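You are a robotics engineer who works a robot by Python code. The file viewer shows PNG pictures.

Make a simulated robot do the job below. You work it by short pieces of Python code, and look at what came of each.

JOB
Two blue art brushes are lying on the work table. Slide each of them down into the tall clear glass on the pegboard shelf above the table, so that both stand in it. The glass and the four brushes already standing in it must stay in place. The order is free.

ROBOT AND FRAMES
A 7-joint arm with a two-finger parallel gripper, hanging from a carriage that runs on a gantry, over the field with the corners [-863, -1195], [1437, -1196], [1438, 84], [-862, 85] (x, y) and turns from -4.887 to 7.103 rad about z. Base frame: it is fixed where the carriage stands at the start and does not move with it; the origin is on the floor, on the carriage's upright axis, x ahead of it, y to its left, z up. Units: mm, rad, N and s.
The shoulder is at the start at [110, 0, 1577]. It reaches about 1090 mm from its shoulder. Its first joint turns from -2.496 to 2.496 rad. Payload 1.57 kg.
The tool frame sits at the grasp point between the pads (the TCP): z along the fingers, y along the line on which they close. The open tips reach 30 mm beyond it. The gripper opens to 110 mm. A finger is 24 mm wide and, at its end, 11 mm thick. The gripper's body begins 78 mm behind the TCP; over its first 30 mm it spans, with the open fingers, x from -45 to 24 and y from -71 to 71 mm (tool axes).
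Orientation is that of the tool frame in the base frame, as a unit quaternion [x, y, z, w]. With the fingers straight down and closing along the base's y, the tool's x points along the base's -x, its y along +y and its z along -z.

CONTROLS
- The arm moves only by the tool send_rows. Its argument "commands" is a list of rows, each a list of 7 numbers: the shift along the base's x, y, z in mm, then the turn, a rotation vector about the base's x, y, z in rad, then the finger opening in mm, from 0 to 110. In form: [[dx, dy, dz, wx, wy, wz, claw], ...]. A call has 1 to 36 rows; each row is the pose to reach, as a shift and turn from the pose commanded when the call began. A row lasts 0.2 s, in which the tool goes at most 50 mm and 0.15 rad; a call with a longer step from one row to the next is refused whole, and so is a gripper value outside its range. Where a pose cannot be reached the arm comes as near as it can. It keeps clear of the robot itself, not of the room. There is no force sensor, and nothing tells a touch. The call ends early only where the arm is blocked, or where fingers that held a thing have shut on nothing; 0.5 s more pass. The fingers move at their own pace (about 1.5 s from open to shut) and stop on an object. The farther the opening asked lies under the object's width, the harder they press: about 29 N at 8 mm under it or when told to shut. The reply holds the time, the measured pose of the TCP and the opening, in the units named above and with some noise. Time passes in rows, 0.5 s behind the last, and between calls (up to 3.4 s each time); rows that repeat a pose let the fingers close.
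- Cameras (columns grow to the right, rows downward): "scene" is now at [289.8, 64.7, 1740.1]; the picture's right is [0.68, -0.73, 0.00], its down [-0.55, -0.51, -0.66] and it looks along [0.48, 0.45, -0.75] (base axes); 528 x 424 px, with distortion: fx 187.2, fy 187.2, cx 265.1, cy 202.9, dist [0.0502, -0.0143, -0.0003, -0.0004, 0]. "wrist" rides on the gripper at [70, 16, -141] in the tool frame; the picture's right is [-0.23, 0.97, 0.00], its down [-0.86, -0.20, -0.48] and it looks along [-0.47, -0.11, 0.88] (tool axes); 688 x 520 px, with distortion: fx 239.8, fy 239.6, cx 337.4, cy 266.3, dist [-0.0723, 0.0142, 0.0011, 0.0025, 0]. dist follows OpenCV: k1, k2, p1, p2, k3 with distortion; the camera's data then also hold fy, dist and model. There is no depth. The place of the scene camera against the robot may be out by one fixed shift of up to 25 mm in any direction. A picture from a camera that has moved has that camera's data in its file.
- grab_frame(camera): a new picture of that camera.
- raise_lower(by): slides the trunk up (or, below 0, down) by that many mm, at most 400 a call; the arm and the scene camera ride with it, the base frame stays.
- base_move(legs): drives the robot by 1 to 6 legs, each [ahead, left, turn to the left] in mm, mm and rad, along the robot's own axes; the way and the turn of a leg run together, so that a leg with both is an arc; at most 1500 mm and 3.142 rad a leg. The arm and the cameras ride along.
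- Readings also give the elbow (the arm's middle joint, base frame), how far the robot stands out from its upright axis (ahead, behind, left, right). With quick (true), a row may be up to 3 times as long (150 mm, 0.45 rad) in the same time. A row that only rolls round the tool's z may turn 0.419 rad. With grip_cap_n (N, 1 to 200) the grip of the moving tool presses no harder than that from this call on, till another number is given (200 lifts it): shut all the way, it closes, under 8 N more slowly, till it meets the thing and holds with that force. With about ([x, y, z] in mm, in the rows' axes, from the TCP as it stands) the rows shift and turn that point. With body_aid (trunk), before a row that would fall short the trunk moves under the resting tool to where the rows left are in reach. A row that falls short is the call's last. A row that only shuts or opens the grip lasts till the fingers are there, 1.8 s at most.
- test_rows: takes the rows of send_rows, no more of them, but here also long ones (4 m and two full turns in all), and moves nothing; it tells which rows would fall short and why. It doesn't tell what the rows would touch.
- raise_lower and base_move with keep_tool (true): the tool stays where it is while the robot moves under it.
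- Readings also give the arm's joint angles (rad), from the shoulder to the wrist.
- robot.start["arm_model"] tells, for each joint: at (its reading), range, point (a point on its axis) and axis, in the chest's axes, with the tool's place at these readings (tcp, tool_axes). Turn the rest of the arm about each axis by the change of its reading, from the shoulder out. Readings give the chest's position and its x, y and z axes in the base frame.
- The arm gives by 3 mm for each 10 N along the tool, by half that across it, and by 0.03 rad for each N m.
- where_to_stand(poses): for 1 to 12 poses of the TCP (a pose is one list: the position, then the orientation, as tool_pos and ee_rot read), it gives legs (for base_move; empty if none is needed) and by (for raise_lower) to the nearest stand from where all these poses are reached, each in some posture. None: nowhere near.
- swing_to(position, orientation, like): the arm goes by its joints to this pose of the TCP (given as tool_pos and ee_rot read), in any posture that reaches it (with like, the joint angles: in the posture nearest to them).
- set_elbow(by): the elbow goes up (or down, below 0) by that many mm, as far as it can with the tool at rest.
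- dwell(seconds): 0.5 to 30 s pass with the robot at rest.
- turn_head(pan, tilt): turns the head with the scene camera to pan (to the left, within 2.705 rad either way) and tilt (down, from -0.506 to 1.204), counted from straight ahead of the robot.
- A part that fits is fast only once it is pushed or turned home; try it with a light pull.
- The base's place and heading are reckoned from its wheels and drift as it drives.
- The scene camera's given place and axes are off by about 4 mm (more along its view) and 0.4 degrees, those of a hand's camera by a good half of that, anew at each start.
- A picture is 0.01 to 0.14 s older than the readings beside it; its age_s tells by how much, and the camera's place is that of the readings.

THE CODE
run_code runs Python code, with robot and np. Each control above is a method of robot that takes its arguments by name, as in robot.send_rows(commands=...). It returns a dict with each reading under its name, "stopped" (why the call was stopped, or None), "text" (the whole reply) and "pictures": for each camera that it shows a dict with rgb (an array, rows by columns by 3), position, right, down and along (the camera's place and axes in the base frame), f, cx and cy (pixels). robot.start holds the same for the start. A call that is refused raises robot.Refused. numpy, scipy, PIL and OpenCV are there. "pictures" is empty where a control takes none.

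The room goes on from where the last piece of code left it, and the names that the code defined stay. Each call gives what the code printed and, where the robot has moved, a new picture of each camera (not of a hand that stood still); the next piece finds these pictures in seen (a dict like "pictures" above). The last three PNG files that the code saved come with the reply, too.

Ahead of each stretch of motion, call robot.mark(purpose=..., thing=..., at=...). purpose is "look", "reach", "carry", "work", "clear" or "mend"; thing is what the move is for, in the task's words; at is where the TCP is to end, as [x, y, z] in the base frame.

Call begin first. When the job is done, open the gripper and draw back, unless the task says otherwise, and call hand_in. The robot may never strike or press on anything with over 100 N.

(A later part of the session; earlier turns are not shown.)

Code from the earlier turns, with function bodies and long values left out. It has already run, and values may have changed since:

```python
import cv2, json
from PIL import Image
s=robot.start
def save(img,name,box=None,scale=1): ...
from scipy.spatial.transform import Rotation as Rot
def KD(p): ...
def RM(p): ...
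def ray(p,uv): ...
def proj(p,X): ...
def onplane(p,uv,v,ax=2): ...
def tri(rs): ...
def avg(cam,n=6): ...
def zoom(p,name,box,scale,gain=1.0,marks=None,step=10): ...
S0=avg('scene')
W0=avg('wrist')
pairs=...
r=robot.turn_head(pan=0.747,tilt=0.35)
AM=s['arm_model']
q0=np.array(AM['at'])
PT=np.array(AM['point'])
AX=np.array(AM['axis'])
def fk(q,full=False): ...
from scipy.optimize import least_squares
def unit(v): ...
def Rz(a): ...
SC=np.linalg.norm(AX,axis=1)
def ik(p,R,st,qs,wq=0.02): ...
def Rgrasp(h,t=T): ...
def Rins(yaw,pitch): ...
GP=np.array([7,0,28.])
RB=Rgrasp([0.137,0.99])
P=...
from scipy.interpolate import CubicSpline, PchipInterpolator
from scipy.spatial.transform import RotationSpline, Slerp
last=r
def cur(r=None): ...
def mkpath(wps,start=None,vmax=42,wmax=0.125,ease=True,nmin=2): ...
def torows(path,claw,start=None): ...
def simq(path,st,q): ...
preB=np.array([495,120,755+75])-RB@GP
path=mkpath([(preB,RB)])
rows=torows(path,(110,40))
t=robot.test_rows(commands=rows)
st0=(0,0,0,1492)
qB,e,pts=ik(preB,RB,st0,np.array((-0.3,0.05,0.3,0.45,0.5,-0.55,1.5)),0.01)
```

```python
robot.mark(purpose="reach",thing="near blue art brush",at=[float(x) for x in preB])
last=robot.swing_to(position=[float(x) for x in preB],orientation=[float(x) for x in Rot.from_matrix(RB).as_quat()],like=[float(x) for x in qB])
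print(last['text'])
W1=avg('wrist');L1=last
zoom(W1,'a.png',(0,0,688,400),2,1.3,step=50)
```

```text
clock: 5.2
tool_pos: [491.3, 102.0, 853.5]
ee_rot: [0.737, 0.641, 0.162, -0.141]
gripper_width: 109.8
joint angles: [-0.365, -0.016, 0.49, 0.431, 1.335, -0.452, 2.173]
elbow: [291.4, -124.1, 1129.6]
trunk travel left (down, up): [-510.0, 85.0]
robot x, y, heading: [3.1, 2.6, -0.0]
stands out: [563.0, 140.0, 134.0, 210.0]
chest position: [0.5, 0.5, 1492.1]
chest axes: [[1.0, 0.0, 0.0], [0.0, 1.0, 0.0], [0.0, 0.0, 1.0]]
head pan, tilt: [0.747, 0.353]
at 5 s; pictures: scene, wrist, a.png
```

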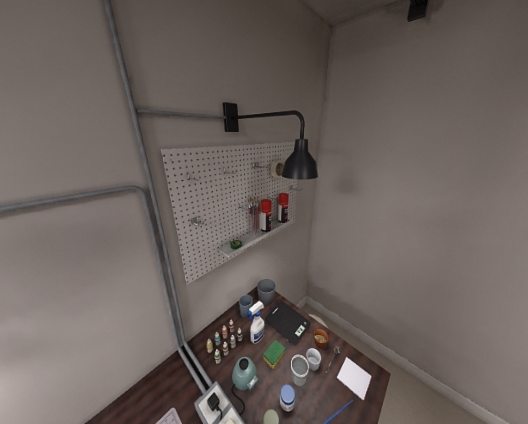

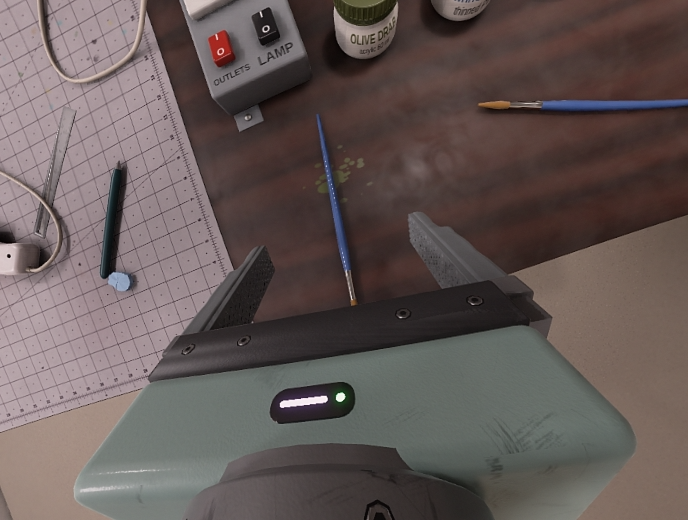

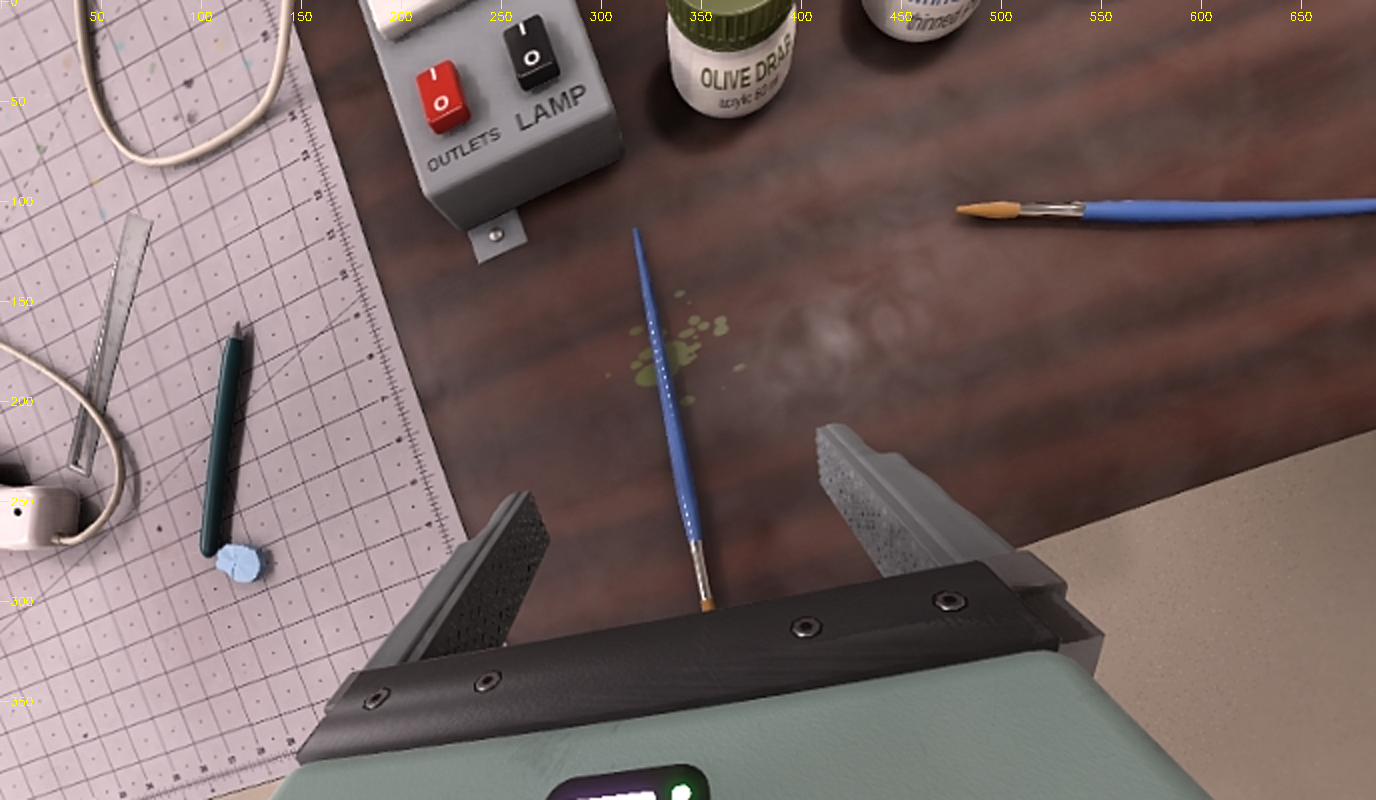

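```python
zoom(W1,'a.png',(465,85,565,125),10,1.5)
zoom(W0,'b.png',(585,85,645,155),12,1.5)
pc,Rc=cur()
fc=[pc+Rc@np.array([x,y,30]) for x in (-12,12) for y in (-55,55)]
print(proj(W1,fc))
zoom(W1,'c.png',(240,100,440,310),5,1.6,marks=proj(W1,fc))
print(tri([ray(W0,(630.2,95.5)),ray(W1,(477.5,104.5))]),tri([ray(W0,(601.5,143.5)),ray(W1,(542,104.7))]))
print(Rc.T@(W1['position']-pc),Rc.T@RM(W1))
```

```text
[[274.    269.042]
 [409.855 240.709]
 [263.319 242.581]
 [406.812 210.623]]
(array([663.501, 198.059, 765.818]), [1.6036275381881981, 1.6036275381879581]) (array([719.039, 175.728, 766.932]), [0.9741832580930602, 0.9741832580928883])
[  68.318   17.07  -139.733] [[-0.227 -0.856 -0.464]
 [ 0.974 -0.199 -0.109]
 [ 0.001 -0.476  0.879]]
at 5 s; pictures: a.png, b.png, c.png
```

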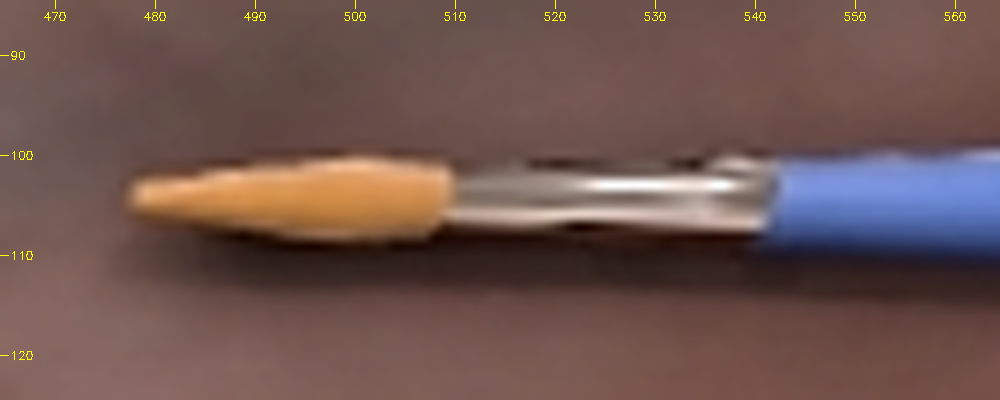

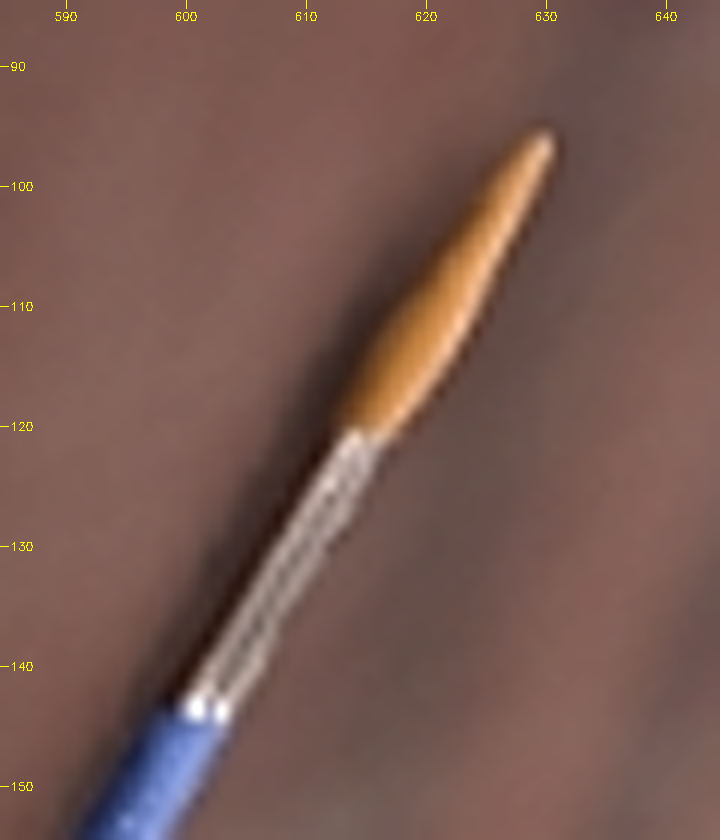

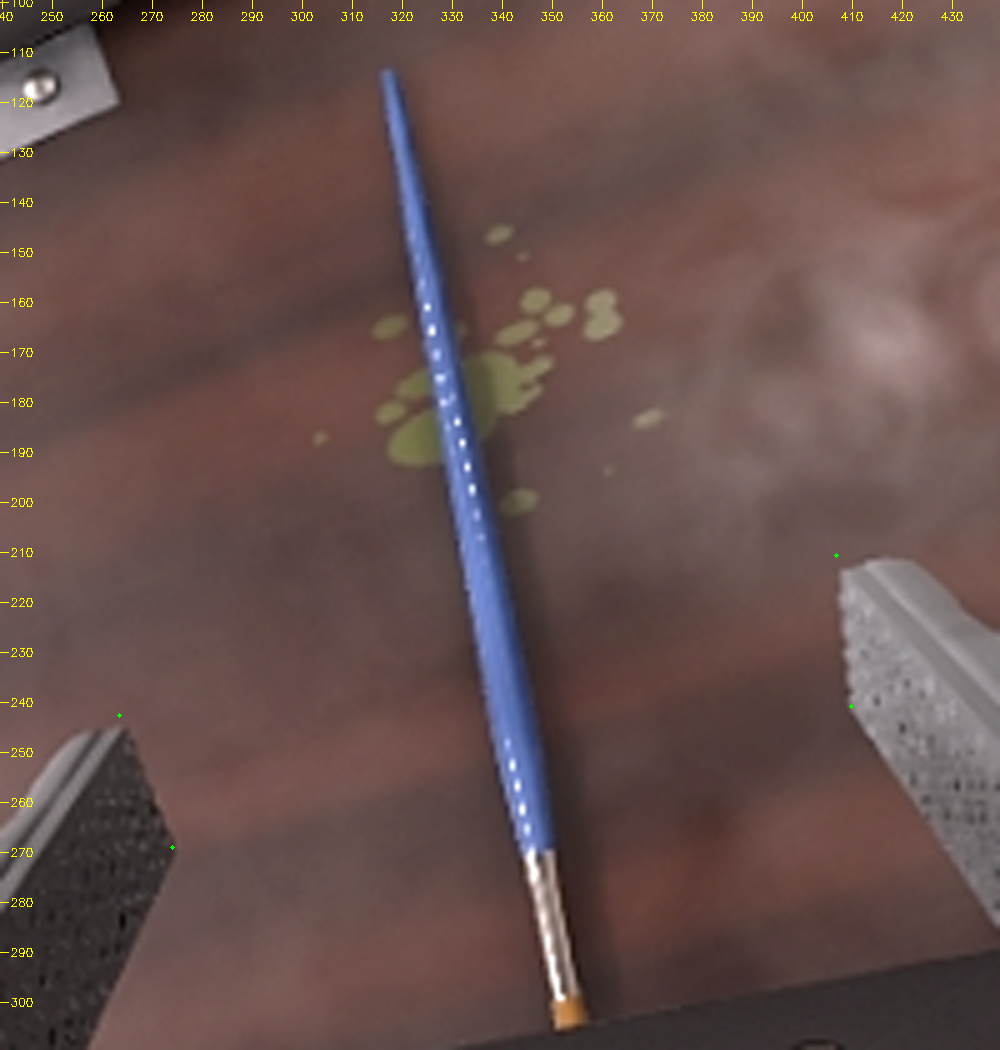

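```python
def rect(p,z,x0,x1,y0,y1,res=0.5):
    xs=np.arange(x0,x1,res);ys=np.arange(y1,y0,-res)
    X,Y=np.meshgrid(xs,ys);Pp=np.stack([X,Y,np.full_like(X,z)],-1).reshape(-1,3)
    Xc=(Pp-p['position'])@RM(p);x=Xc[:,0]/Xc[:,2];y=Xc[:,1]/Xc[:,2];k1,k2,p1,p2,k3=p['dist'];r2=x*x+y*y
    g=1+k1*r2+k2*r2*r2
    u=(x*g+2*p1*x*y+p2*(r2+2*x*x))*p['f']+p['cx'];v=(y*g+p1*(r2+2*y*y)+2*p2*x*y)*p['fy']+p['cy']
    return cv2.remap(p['rgb'],u.reshape(X.shape).astype(np.float32),v.reshape(X.shape).astype(np.float32),cv2.INTER_CUBIC)
im=rect(W1,763.,100.,600.,20.,420.,0.4);Image.fromarray(im).save('a.png')
for box in [(250.,390.,70.,130.),(320.,390.,140.,340.),(200.,390.,280.,340.)]:
    g=rect(W1,763.,*box,0.25).mean(2)
    for ax in (0,1):
        pr=g.mean(ax);pr=pr-cv2.GaussianBlur(pr[:,None],(0,0),20)[:,0];xx=np.arange(len(pr))*.25
        per=np.linspace(8,30,4000);am=[abs((pr*np.hanning(len(pr))*np.exp(2j*np.pi*xx/a)).sum()) for a in per];print(box,ax,per[np.argmax(am)])
print(tri([ray(W0,(615.0,120.6)),ray(W1,(509.3,104.3))]))
for z in (763,765,767):
    print(z,onplane(W1,(317,113.5),z-2),onplane(W1,(347.3,270),z),onplane(W1,(352.8,299),z))
# table front edge in both pictures
for z in (756,760,764): print(z,onplane(W0,(502,90),z),onplane(W0,(494,240),z),onplane(W1,(520,266),z),onplane(W1,(680,217),z))
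```

```text
(250.0, 390.0, 70.0, 130.0) 0 12.53313328332083
(250.0, 390.0, 70.0, 130.0) 1 12.769692423105777
(320.0, 390.0, 140.0, 340.0) 0 13.402350587646911
(320.0, 390.0, 140.0, 340.0) 1 12.544136034008503
(200.0, 390.0, 280.0, 340.0) 0 12.577144286071519
(200.0, 390.0, 280.0, 340.0) 1 12.544136034008503
(array([691.315, 187.301, 766.109]), [1.2773769877221457, 1.277376987721895])
763 [513.502 250.228 761.   ] [488.441  86.919 763.   ] [483.64   56.538 763.   ]
765 [513.464 249.041 763.   ] [488.605  87.05  765.   ] [483.844  56.915 765.   ]
767 [513.425 247.854 765.   ] [488.77   87.181 767.   ] [484.048  57.293 767.   ]
756 [622.366  30.549 756.   ] [849.838  31.355 756.   ] [656.088  31.714 756.   ] [817.473  27.055 756.   ]
760 [622.49   28.126 760.   ] [847.595  28.924 760.   ] [653.758  32.841 760.   ] [812.591  28.255 760.   ]
764 [622.614  25.704 764.   ] [845.351  26.493 764.   ] [651.427  33.968 764.   ] [807.709  29.456 764.   ]
at 5 s; pictures: a.png
```

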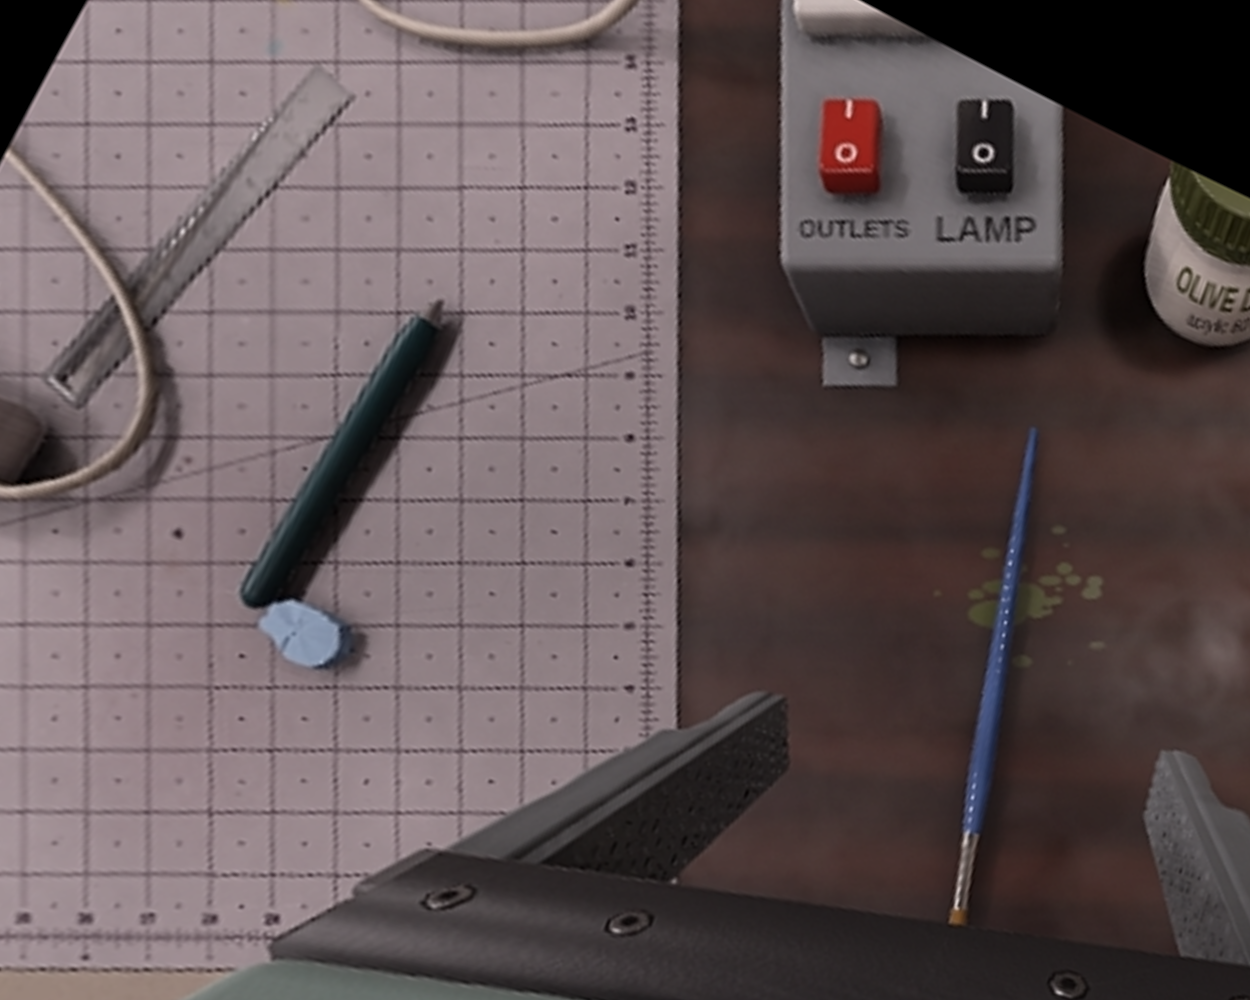

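```python
GP=np.array([-8,0,28.0])
eB=onplane(W1,(317,113.5),762);fB=onplane(W1,(347.3,270),765)
hB=unit([*(eB-fB)[:2],0]);gB=fB+5*hB;gB[2]=764.5
RB=Rgrasp(hB);pB=gB-RB@GP
print(hB,gB,pB,'corner',pB+RB@[-12,0,30])
def go(path,claw,test=True,**kw):
    global last
    rows=torows(path,claw)
    if test:
        t=robot.test_rows(commands=rows)
        print(len(rows),'rows;',t['text'])
        if 'would fall short: row' in t['text']: return False
    last=robot.send_rows(commands=rows,**kw)
    print('stopped',last['stopped'],'t',last['clock'],last['tool_pos'],last['ee_rot'],'w',last['gripper_width'],'q',last['joint angles'],'elbow',last['elbow'],'chest',last['chest position'])
    p,R=cur();print('err',p-path[-1][0],Rot.from_matrix(R@path[-1][1].T).as_rotvec())
    return True
def L(v): return [float(x) for x in v]
robot.mark(purpose="reach",thing="near blue art brush",at=L(pB))
path=mkpath([(pB,RB)],vmax=14)
go(path,(90,28))
W2=avg('wrist');L2=last
zoom(W2,'a.png',(230,20,450,320),4,1.6,marks=proj(W2,[eB,fB,gB]),step=20)
```

```text
[0.151 0.988 0.   ] [489.361  91.993 764.5  ] [488.668  87.462 793.258] corner [488.941  89.244 760.997]
7 rows; every row is in reach
stopped None t 6.8 [488.7, 87.2, 793.2] [0.739, 0.637, 0.166, -0.144] w 28.0 q [-0.442, -0.021, 0.431, 0.372, 1.272, -0.415, 2.004] elbow [283.0, -119.3, 1098.2] chest [0.5, 0.5, 1492.1]
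err [ 0.032 -0.262 -0.058] [0.007 0.    0.004]
at 7 s; pictures: scene, wrist, a.png
```

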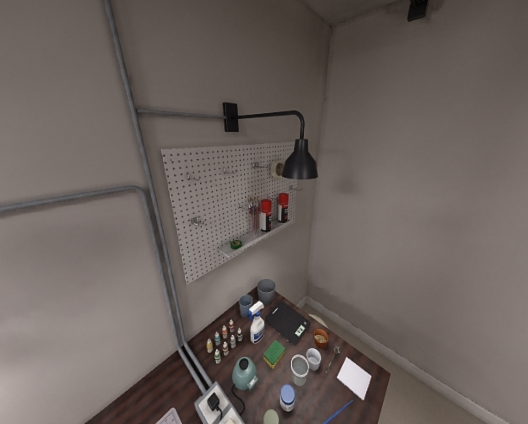

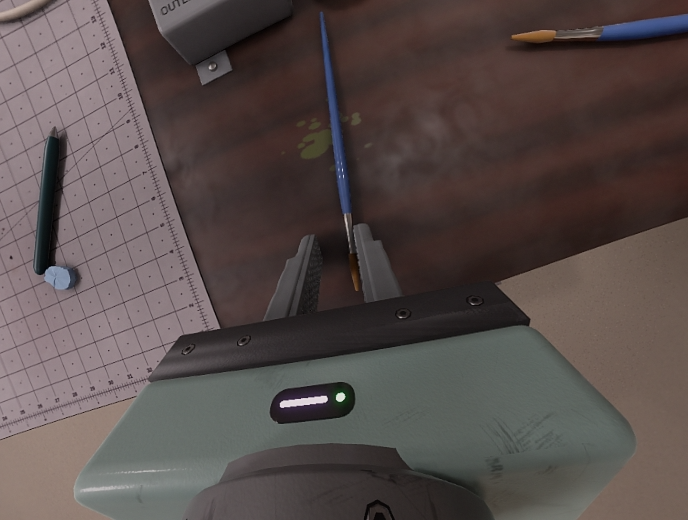

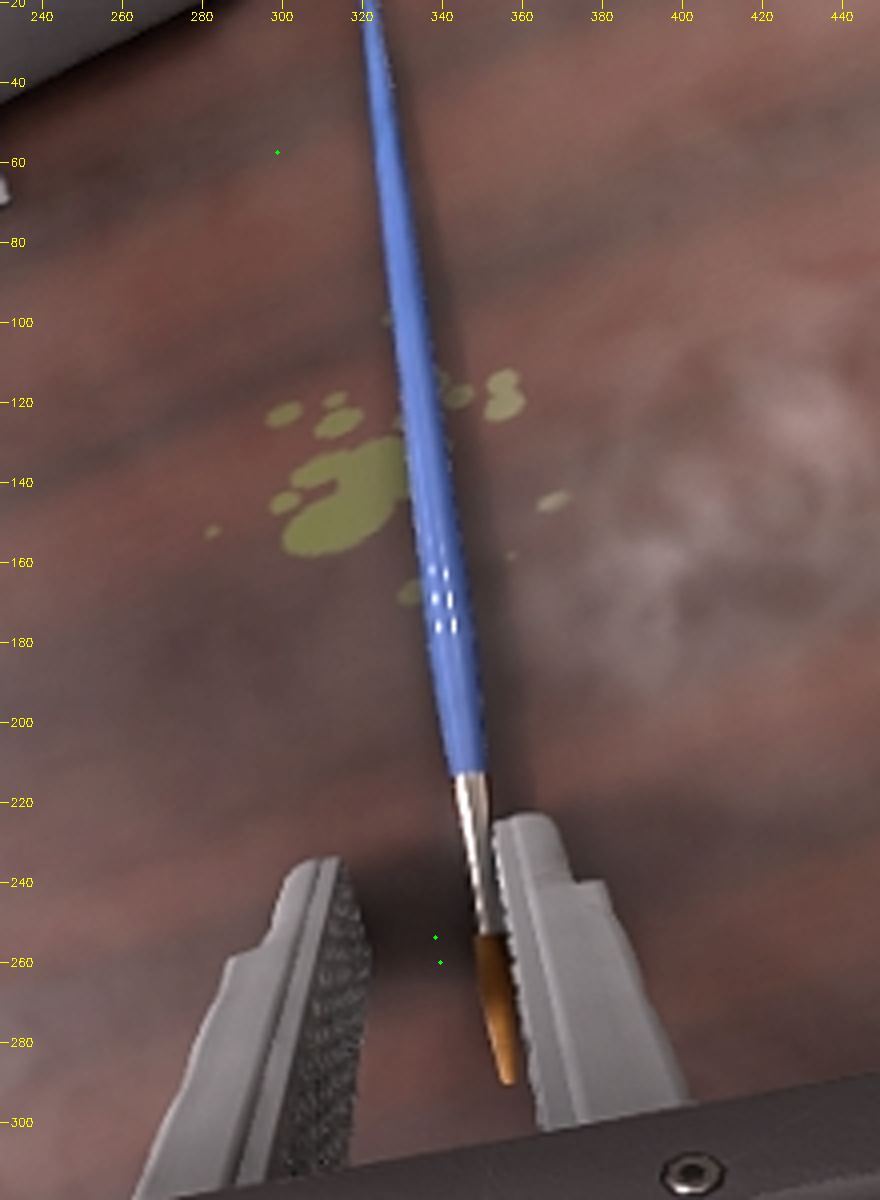

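```python
W2b=avg('wrist')
print('diff',np.abs(W2b['rgb'].astype(int)-W2['rgb']).max())
print('A',proj(W2b,[[663.5,198,765.8],[719,175.7,766.9]]))
zoom(W2b,'a.png',(280,0,400,110),8,1.6)
zoom(W2b,'b.png',(290,190,400,310),8,1.6)
print('stain',tri([ray(W1,(369.3,183.3)),ray(W2b,(367.6,144.6))]),tri([ray(W1,(303.6,187.2)),ray(W2b,(282.6,152.5))]),tri([ray(W1,(239.2,131.3)),ray(W2b,(203,85.5))]))
print(onplane(W2b,(322,12),762),onplane(W2b,(347,212.7),765),onplane(W2b,(352.3,253),765),onplane(W2b,(356.7,290.5),765))
```

```text
diff 8
A [[512.354  35.364]
 [603.851  30.217]]
stain (array([538.623, 161.63 , 764.474]), [0.0010856690401362357, 0.0010856690403029617]) (array([474.796, 183.637, 760.687]), [0.3261011015804465, 0.32610110158052313]) (array([427.744, 270.925, 755.722]), [0.6632710359112488, 0.6632710359113154])
[543.092 276.677 762.   ] [506.424 118.978 765.   ] [499.647  88.834 765.   ] [492.899  60.559 765.   ]
at 7 s; pictures: a.png, b.png
```

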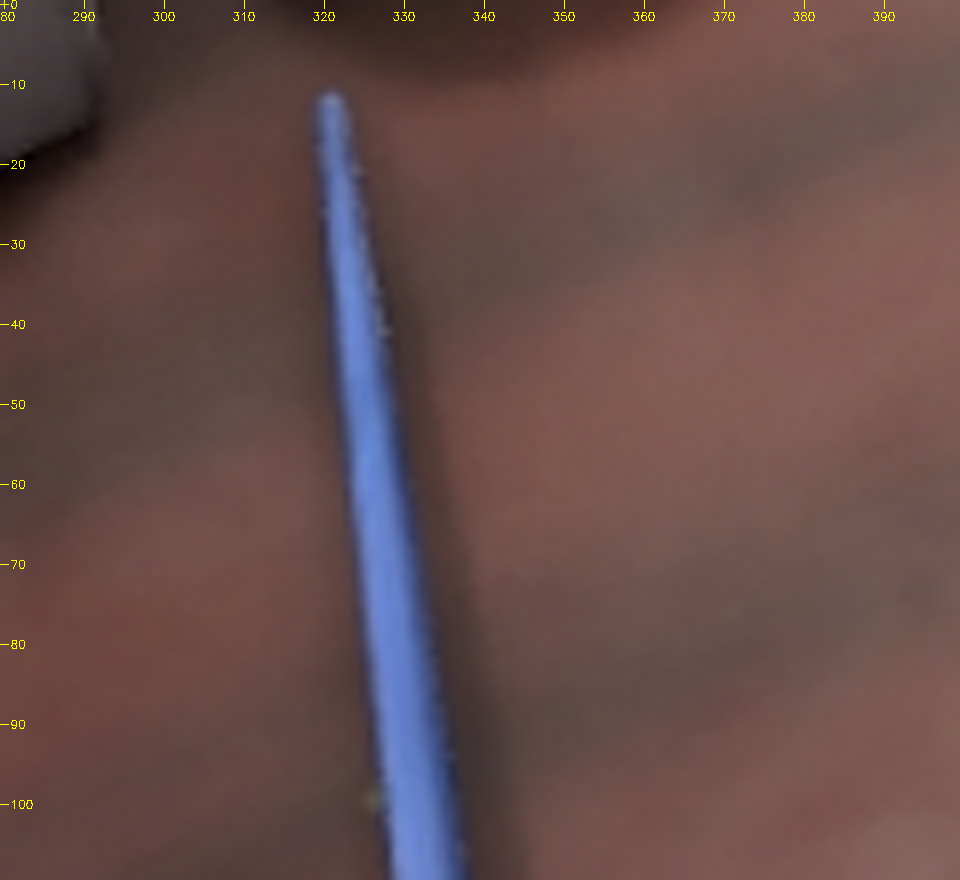

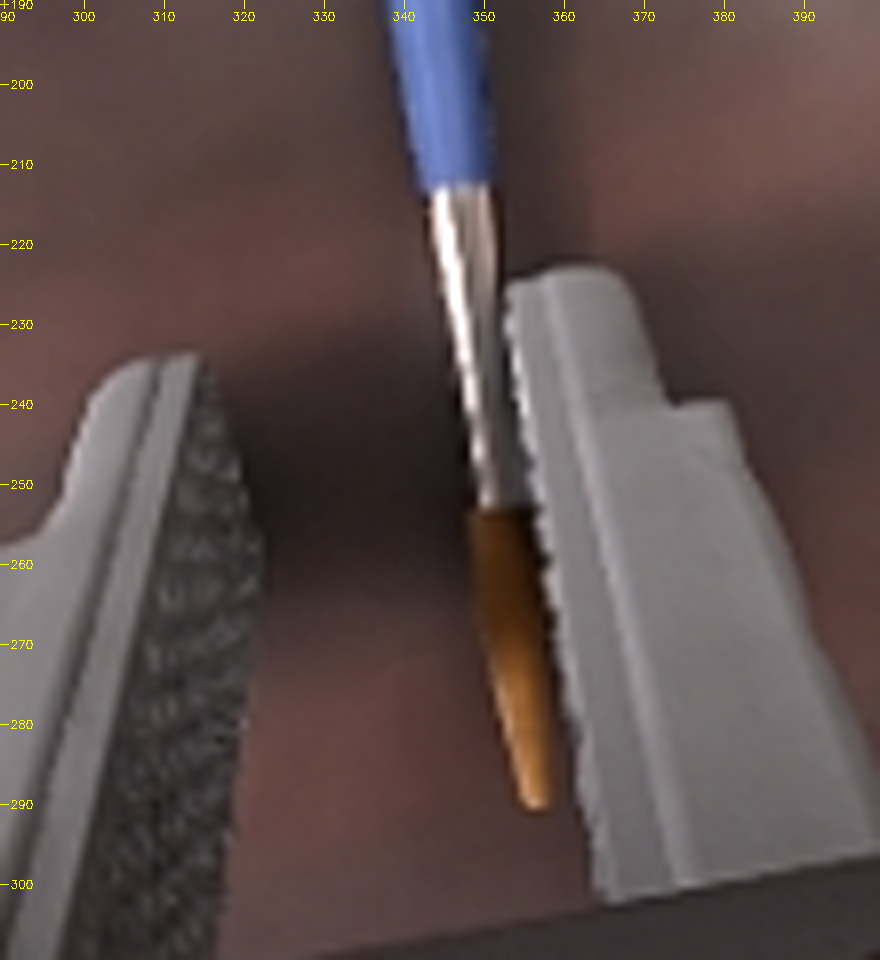

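```python
eB=onplane(W2b,(321,11),762);fB=onplane(W2b,(347,212.7),765)
hB=unit([*(eB-fB)[:2],0]);gB=fB+5*hB;gB[2]=764.5
RB=Rgrasp(hB);pB=gB-RB@GP
p0,_=cur()
robot.mark(purpose="reach",thing="near blue art brush",at=L(pB))
path=mkpath([((p0+pB)/2+[2,0,3],RB),(pB,RB)],vmax=14)
go(path,28)
W3=avg('wrist');L3=last
zoom(W3,'a.png',(230,20,450,320),4,1.6,marks=proj(W3,[eB,fB,gB]),step=20)
```

```text
4 rows; every row is in reach
stopped None t 8.1 [507.8, 120.7, 792.3] [0.763, 0.608, 0.171, -0.135] w 28.2 q [-0.538, -0.012, 0.419, 0.365, 1.204, -0.398, 2.161] elbow [299.9, -93.7, 1098.3] chest [0.3, -1.0, 1492.1]
err [ 1.283  1.316 -0.958] [ 0.003 -0.003 -0.001]
at 8 s; pictures: scene, wrist, a.png
```

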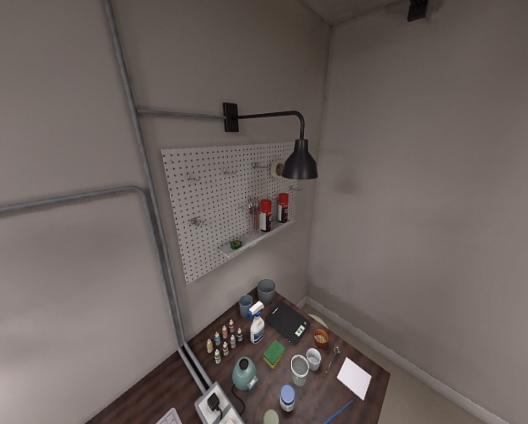

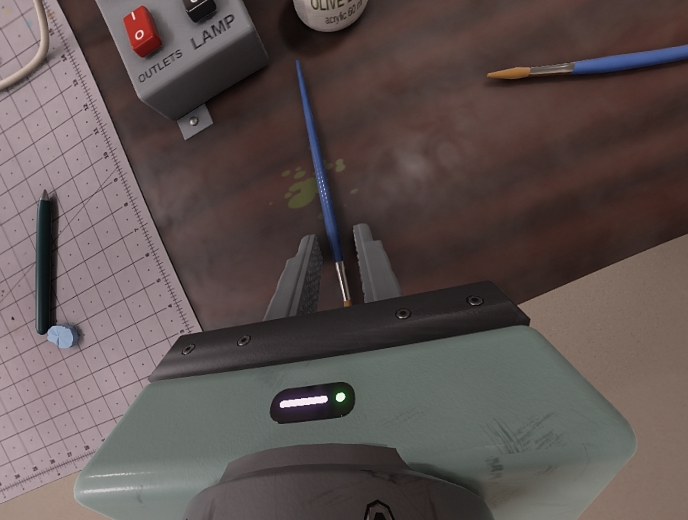

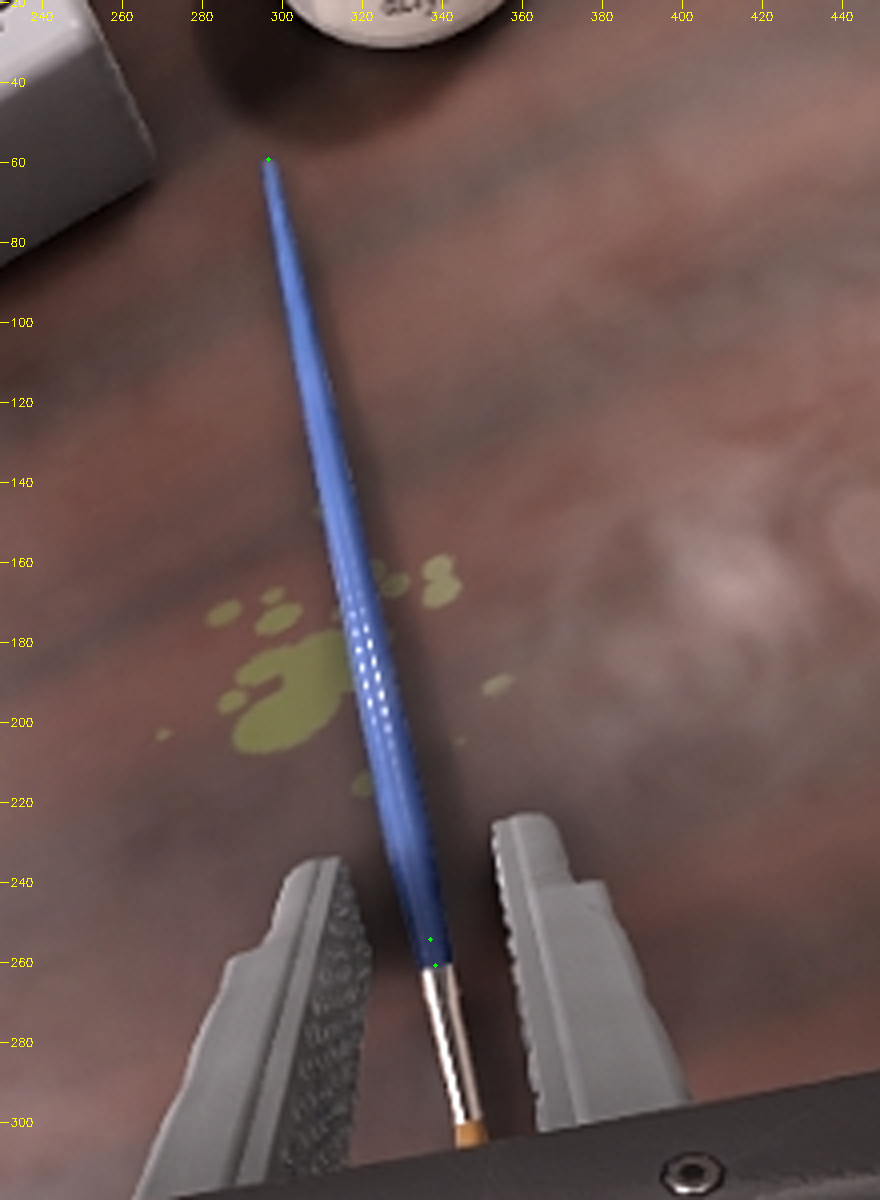

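```python
robot.mark(purpose="reach",thing="near blue art brush",at=L(pB))
last=robot.send_rows(commands=[[0,0,0,0,0,0,0]])
print(last['stopped'],last['gripper_width'],last['tool_pos'])
W4=avg('wrist',3);L4=last
zoom(W4,'a.png',(230,20,450,320),3,1.6,step=20)
if last['gripper_width']>3:
    p0,R0=cur()
    robot.mark(purpose="carry",thing="near blue art brush",at=L(p0+[0,10,70]))
    go(mkpath([(p0+[0,10,70],R0)],vmax=28),0)
    W5=avg('wrist');L5=last
    zoom(W5,'b.png',(230,20,450,320),3,1.6,step=20)
```

```text
None 7.0 [507.7, 120.8, 792.4]
4 rows; every row is in reach
stopped None t 10.2 [508.0, 129.1, 863.2] [0.764, 0.608, 0.171, -0.135] w 7.0 q [-0.393, -0.003, 0.459, 0.442, 1.239, -0.456, 2.328] elbow [300.4, -108.1, 1125.7] chest [0.3, -1.0, 1492.1]
err [ 0.3 -1.7  0.8] [-0.     0.    -0.001]
at 10 s; pictures: scene, wrist, a.png, b.png
```

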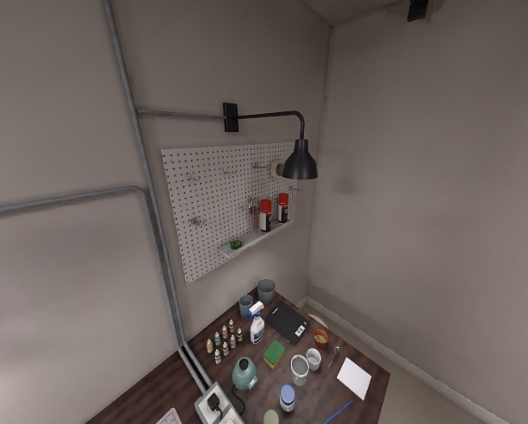

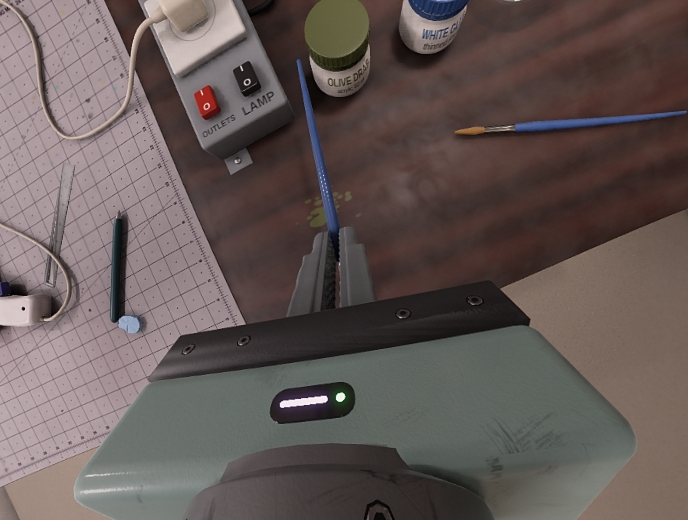

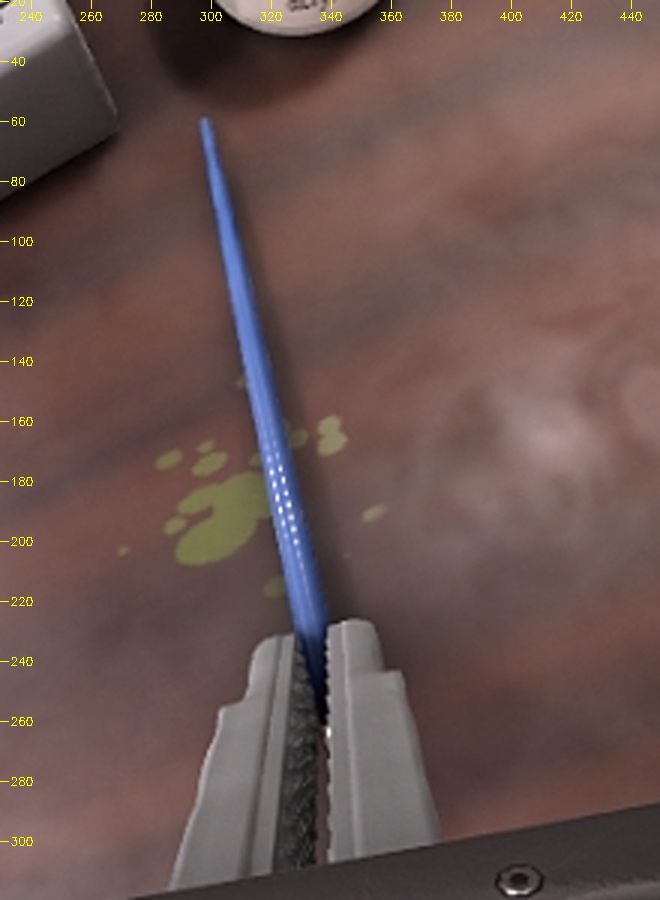

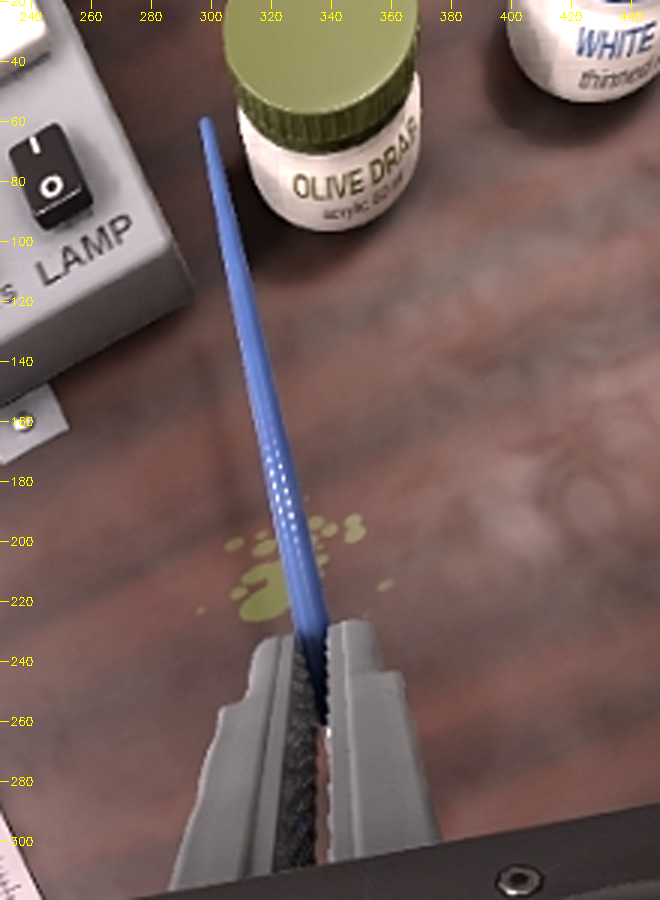

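```python
p4,R4=cur(L4)
TIP=R4.T@(onplane(W4,(297.7,58.5),762)-p4); FER=R4.T@(fB-p4); FER[1]=0
print('tip',TIP,'ferrule',FER)
def stance(r=None):
    r=r or last; c=r['chest position'];a=np.array(r['chest axes'])[0]
    return (c[0],c[1],float(np.arctan2(a[1],a[0])),c[2])
YAW=np.radians(38);fw=np.array([np.sin(YAW),np.cos(YAW),0])
G0=np.array([938,765,1385.])
RI=Rins(YAW,np.radians(20))
DB=np.array([300,60,0.])
view=G0-200*fw+[0,0,70]-RI@GP
print(view,view-DB)
qv,e,pts=ik(view-DB,RI,stance(),np.array([-0.9,0.3,0,0.5,0,-0.6,0]),0.01);print(qv,e,pts.round())
for RI_,d,h in [(Rins(YAW,np.radians(10)),200,50),(Rins(YAW,np.radians(10)),160,50),(Rins(YAW,np.radians(15)),100,120),(RI,0,175),(RI,0,30)]:
    v=G0-d*fw+[0,0,h]-RI_@GP
    q,e,pts=ik(v-DB,RI_,stance(),np.array([-0.9,0.3,0,0.5,0,-0.6,0]),0.01);print(d,h,q,round(e,4),pts[3].round()+DB,pts[5].round()+DB)
RV=Rins(YAW,np.radians(10));view=G0-170*fw+[0,0,50]-RV@GP
qv,e,pts=ik(view-DB,RV,stance(),np.array([-0.9,0.3,0,0.5,0,-0.6,0]),0.01)
qc=np.array(last['joint angles'])
for a in np.linspace(0,1,11):
    p,R,pts=fk(qc+(qv-qc)*a,True);p=p+[0,0,1492]; print(p.round(),'tip',(p+R@TIP).round(),'elbow',(pts[3]+[0,0,1492]).round())
```

```text
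tip [133.089  -0.187  96.151] ferrule [-13.521   0.     23.919]
[ 796.984  584.508 1457.059] [ 496.984  524.508 1457.059]
[-0.722  0.427 -0.5    0.53  -0.933 -0.663 -0.486] 9.667860679065834e-05 [[ 110.   -1. 1577.]
 [ 163.   45. 1385.]
 [ 270.  106. 1349.]
 [ 235.  362. 1348.]
 [ 253.  340. 1407.]
 [ 362.  352. 1537.]
 [ 397.  396. 1516.]]
200 50 [-0.802  0.369 -0.477  0.584 -0.833 -0.603 -0.612] 0.0001 [ 510.  425. 1299.] [ 656.  404. 1472.]
160 50 [-0.75   0.365 -0.434  0.538 -0.679 -0.576 -0.444] 0.0001 [ 548.  420. 1288.] [ 680.  435. 1472.]
100 120 [-0.629  0.465 -0.373  0.41  -0.479 -0.574 -0.08 ] 0.0 [ 635.  406. 1370.] [ 720.  486. 1565.]
0 175 [-1.074  0.63   0.056  0.132 -0.073 -0.393  0.015] 0.0529 [ 657.  401. 1543.] [ 782.  565. 1636.]
0 30 [-0.964  0.466 -0.022  0.311 -0.096 -0.474  0.041] 0.0 [ 680.  422. 1359.] [ 785.  570. 1497.]
[489.  64. 828.] tip [525. 222. 798.] elbow [ 297. -170. 1104.]
[538. 133. 844.] tip [532. 295. 817.] elbow [ 321. -120. 1076.]
[582. 207. 877.] tip [542. 362. 841.] elbow [ 344.  -62. 1059.]
[617. 281. 927.] tip [556. 423. 871.] elbow [ 363.    3. 1053.]
[641. 353. 992.] tip [573. 478. 912.] elbow [ 375.   72. 1060.]
[ 652.  416. 1068.] tip [590. 526. 964.] elbow [ 378.  140. 1080.]
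[ 648.  468. 1150.] tip [ 603.  565. 1025.] elbow [ 371.  205. 1110.]
[ 630.  506. 1232.] tip [ 608.  593. 1094.] elbow [ 352.  262. 1149.]
[ 600.  532. 1309.] tip [ 602.  608. 1163.] elbow [ 323.  309. 1194.]
[ 562.  546. 1376.] tip [ 586.  612. 1228.] elbow [ 285.  343. 1242.]
[ 515.  549. 1432.] tip [ 559.  606. 1284.] elbow [ 239.  362. 1290.]
at 10 s; pictures: none, as the robot has not moved
```

```python
# axes at zero posture
def zero_axes():
    R=np.eye(3);out=[]
    for i in range(7):
        out.append(R@AX[i]/SC[i]);R=R@Rot.from_rotvec(AX[i]*(0-q0[i])).as_matrix()
    return np.round(out)
ZA=zero_axes();print(ZA)
GI=[0,1,1,1,2,2,3,3,3,3,4,5,5,5,6]
def rotm(a,t):
    K=np.array([[0,-a[2],a[1]],[a[2],0,-a[0]],[-a[1],a[0],0]]);return np.eye(3)+np.sin(t)*K+(1-np.cos(t))*K@K
def fk2(q,ln):
    R=np.eye(3);p=np.array([110.,0,85]);pts=[];Rs=[rotm(ZA[g],q[g]) for g in range(7)]
    for g,l in zip(GI,ln):
        pts.append(p);R=R@Rs[g];p=p-R[:,2]*l
    return p,R@np.diag([-1.,1,-1]),np.array(pts)
GIa=np.array(GI)
reads=[L1,L2,L3,L5]
def res(ln):
    p,R,pts=fk2(q0,ln);o=[p-AM['tcp']]+[pts[GIa==g].mean(0)-PT[g] for g in range(1,7)]
    for r_ in reads:
        o.append(.5*(fk2(r_['joint angles'],ln)[0]+r_['chest position']-r_['tool_pos']))
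    return np.r_[np.concatenate(o),0.05*np.diff(ln[1:10]),0.05*np.diff(ln[11:14])]
so=least_squares(res,np.full(15,65.));LN=so.x;print(LN,np.abs(so.fun).max())
print(fk2(q0,LN)[2]+[0,0,1492],s['elbow'])
def fk(q,full=False):
    p,R,pts=fk2(q,LN); return (p,R,pts) if full else (p,R)
print(Rot.from_matrix(fk(last['joint angles'])[1]).as_quat(),last['ee_rot'])
```

```text
[[ 0.  0. -1.]
 [-0. -1.  0.]
 [-1.  0.  0.]
 [-0. -1.  0.]
 [ 0. -0. -1.]
 [ 0. -1.  0.]
 [-0. -0. -1.]]
[ 11.6   231.22  -37.414  72.573  92.965 125.004 -29.915  68.862 163.433 -20.679  43.071 164.921 -49.437  83.466 177.41 ] 49.015208537705064
[[ 110.       0.    1577.   ]
 [ 110.       0.    1565.4  ]
 [ 195.035   20.525 1351.366]
 [ 169.562   14.376 1378.07 ]
 [ 234.351   30.015 1349.353]
 [ 319.283   13.239 1315.476]
 [ 418.027  -55.242 1281.041]
 [ 393.333  -39.229 1286.395]
 [ 452.017  -74.83  1280.85 ]
 [ 594.162 -155.426 1283.921]
 [ 576.007 -145.831 1281.483]
 [ 613.821 -165.815 1286.561]
 [ 745.466 -235.324 1215.588]
 [ 722.128 -223.023 1257.398]
 [ 722.142 -222.969 1173.932]] [512.3, -119.6, 1302.1]
[ 0.762  0.609  0.173 -0.134] [0.764, 0.608, 0.171, -0.135]
at 10 s; pictures: none, as the robot has not moved
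```

```python
def res(ln):
    p,R,pts=fk2(q0,ln);o=[p-AM['tcp']]+[pts[GIa==g][-1]-PT[g] for g in range(1,7)]
    for r_ in reads:
        o.append(.5*(fk2(r_['joint angles'],ln)[0]+r_['chest position']-r_['tool_pos']))
    return np.r_[np.concatenate(o),0.1*np.diff(ln[1:10]),0.1*np.diff(ln[11:13])]
so=least_squares(res,np.full(15,65.));LN=so.x;print(LN,np.abs(so.fun).max())
def lampgap(pts,c=np.array([888,457.]),zb=1642,rad=66):
    P_=np.concatenate([np.linspace(pts[i],pts[i+1],6) for i in range(len(pts)-1)])
    dh=np.maximum(np.linalg.norm(P_[:,:2]-c,axis=1)-rad,0);dv=np.maximum(zb-P_[:,2],0)
    return np.hypot(dh,dv).min()
RA=Rgrasp([0.93,-0.37]);pA=np.array([724,174,765])-RA@GP
for st in [(300,60,0,1492),(350,75,0,1492),(400,75,0,1492),(350,75,0,1550),(400,60,0.6,1520)]:
  print(st)
  for pit,d,h in [(10,200,50),(10,160,50),(15,100,120),(20,0,175),(20,0,30)]:
    RI_=Rins(YAW,np.radians(pit));v=G0-d*fw+[0,0,h]-RI_@GP
    q,e,pts=ik(v,RI_,st,np.array([-0.9+st[2],0.4,0,0.4,0,-0.5,0]),0.01);print('  ',d,h,q,round(e,4),pts[9].round(),pts[13].round(),round(lampgap(pts)))
  for dz in (0,70):
    q,e,pts=ik(pA+[0,0,dz],RA,st,np.array([-0.7+st[2],-0.05,0,0.45,-0.4,-0.5,-2]),0.01);print('   A',dz,q,round(e,4),pts[9].round())
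```

```text
[ 85.203  64.39   65.548  65.265  65.193  67.449  64.46   63.239  65.274  65.323  59.1    65.192  64.86   60.008 173.28 ] 0.9151740946705544
(300, 60, 0, 1492)
   200 50 [-0.974  0.228 -0.236  0.612 -0.415 -0.551 -0.353] 0.0003 [ 530.  364. 1286.] [ 656.  404. 1472.] 222
   160 50 [-0.888  0.247 -0.295  0.56  -0.44  -0.503 -0.358] 0.0 [ 541.  376. 1296.] [ 680.  435. 1472.] 209
   100 120 [-0.75   0.365 -0.293  0.457 -0.421 -0.532 -0.18 ] 0.0 [ 606.  402. 1383.] [ 720.  486. 1565.] 126
   0 175 [-0.923  0.518 -0.013  0.264 -0.04  -0.463  0.021] 0.0 [ 676.  423. 1492.] [ 785.  569. 1642.] 84
   0 30 [-0.914  0.397 -0.024  0.324 -0.056 -0.422  0.018] 0.0 [ 666.  411. 1363.] [ 785.  569. 1497.] 169
   A 0 [-0.681 -0.1   -0.069  0.515 -0.497 -0.503 -2.17 ] 0.0 [ 425.  106. 1045.]
   A 70 [-0.69  -0.099 -0.251  0.579 -0.794 -0.531 -2.483] 0.0001 [ 404.  160. 1081.]
(350, 75, 0, 1492)
   200 50 [-1.14   0.259 -0.627  0.646 -1.048 -0.431 -0.872] 0.0576 [ 441.  382. 1376.] [ 655.  410. 1475.] 220
   160 50 [-1.056  0.233 -0.294  0.609 -0.573 -0.526 -0.415] 0.0002 [ 538.  393. 1295.] [ 680.  435. 1472.] 209
   100 120 [-0.861  0.346 -0.357  0.505 -0.642 -0.553 -0.298] 0.0 [ 593.  427. 1384.] [ 720.  486. 1565.] 126
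   0 175 [-0.902  0.482 -0.088  0.338 -0.166 -0.527  0.036] 0.0 [ 696.  442. 1471.] [ 785.  569. 1642.] 84
   0 30 [-0.905  0.359 -0.107  0.39  -0.213 -0.473  0.001] 0.0 [ 676.  429. 1343.] [ 785.  569. 1497.] 169
   A 0 [-0.747 -0.145 -0.145  0.541 -0.622 -0.485 -2.182] 0.0001 [ 422.  111. 1053.]
   A 70 [-0.861 -0.143 -0.298  0.612 -0.865 -0.522 -2.42 ] 0.0001 [ 406.  149. 1089.]
(400, 75, 0, 1492)
   200 50 [-1.335  0.265 -0.563  0.646 -1.195 -0.417 -0.732] 0.1837 [ 443.  382. 1369.] [ 650.  426. 1482.] 218
   160 50 [-1.231  0.226 -0.254  0.633 -0.675 -0.537 -0.389] 0.0003 [ 545.  394. 1291.] [ 680.  435. 1472.] 209
   100 120 [-1.008  0.341 -0.38   0.531 -0.819 -0.554 -0.356] 0.0001 [ 585.  435. 1388.] [ 720.  486. 1565.] 126
   0 175 [-0.837  0.467 -0.24   0.366 -0.407 -0.55   0.031] 0.0 [ 702.  452. 1464.] [ 785.  569. 1642.] 84
   0 30 [-0.912  0.339 -0.222  0.421 -0.441 -0.489 -0.046] 0.0 [ 672.  440. 1338.] [ 785.  569. 1497.] 169
   A 0 [-0.901 -0.175 -0.251  0.554 -0.796 -0.463 -2.132] 0.0001 [ 426.  107. 1068.]
   A 70 [-1.15  -0.171 -0.362  0.633 -0.986 -0.519 -2.251] 0.0001 [ 419.  118. 1101.]
(350, 75, 0, 1550)
   200 50 [-1.146  0.168 -0.359  0.646 -0.636 -0.475 -0.533] 0.0688 [ 485.  365. 1316.] [ 655.  411. 1472.] 222
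   160 50 [-1.048  0.176 -0.253  0.608 -0.449 -0.484 -0.34 ] 0.0001 [ 539.  366. 1299.] [ 680.  435. 1472.] 209
   100 120 [-0.899  0.293 -0.332  0.523 -0.587 -0.523 -0.314] 0.0 [ 583.  417. 1392.] [ 720.  486. 1565.] 126
   0 175 [-0.85   0.43  -0.149  0.364 -0.244 -0.509  0.012] 0.0 [ 687.  439. 1476.] [ 785.  569. 1642.] 84
   0 30 [-0.945  0.319 -0.064  0.395 -0.164 -0.439  0.02 ] 0.0 [ 670.  416. 1356.] [ 785.  569. 1497.] 169
   A 0 [-0.784 -0.128 -0.036  0.476 -0.472 -0.448 -1.946] 0.0 [ 448.   83. 1089.]
   A 70 [-0.752 -0.147 -0.174  0.553 -0.664 -0.491 -2.232] 0.0001 [ 418.  119. 1117.]
(400, 60, 0.6, 1520)
   200 50 [-0.72   0.254 -0.542  0.646 -1.264 -0.417 -0.678] 0.5075 [ 432.  431. 1385.] [ 640.  466. 1497.] 216
   160 50 [-0.583  0.228 -0.553  0.646 -0.992 -0.43  -0.769] 0.2204 [ 470.  429. 1367.] [ 678.  461. 1479.] 208
   100 120 [-0.396  0.308 -0.403  0.583 -0.822 -0.567 -0.519] 0.0001 [ 565.  463. 1400.] [ 720.  486. 1565.] 126
   0 175 [-0.135  0.42  -0.32   0.42  -0.482 -0.569 -0.103] 0.0 [ 685.  477. 1461.] [ 785.  569. 1642.] 86
   0 30 [-0.242  0.294 -0.261  0.467 -0.43  -0.499 -0.173] 0.0 [ 655.  461. 1337.] [ 785.  569. 1497.] 169
   A 0 [-0.142 -0.192 -0.035  0.539 -0.448 -0.46  -2.024] 0.0 [ 438.   91. 1077.]
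   A 70 [-0.206 -0.205 -0.202  0.616 -0.663 -0.502 -2.303] 0.0001 [ 413.  129. 1106.]
at 10 s; pictures: none, as the robot has not moved
```

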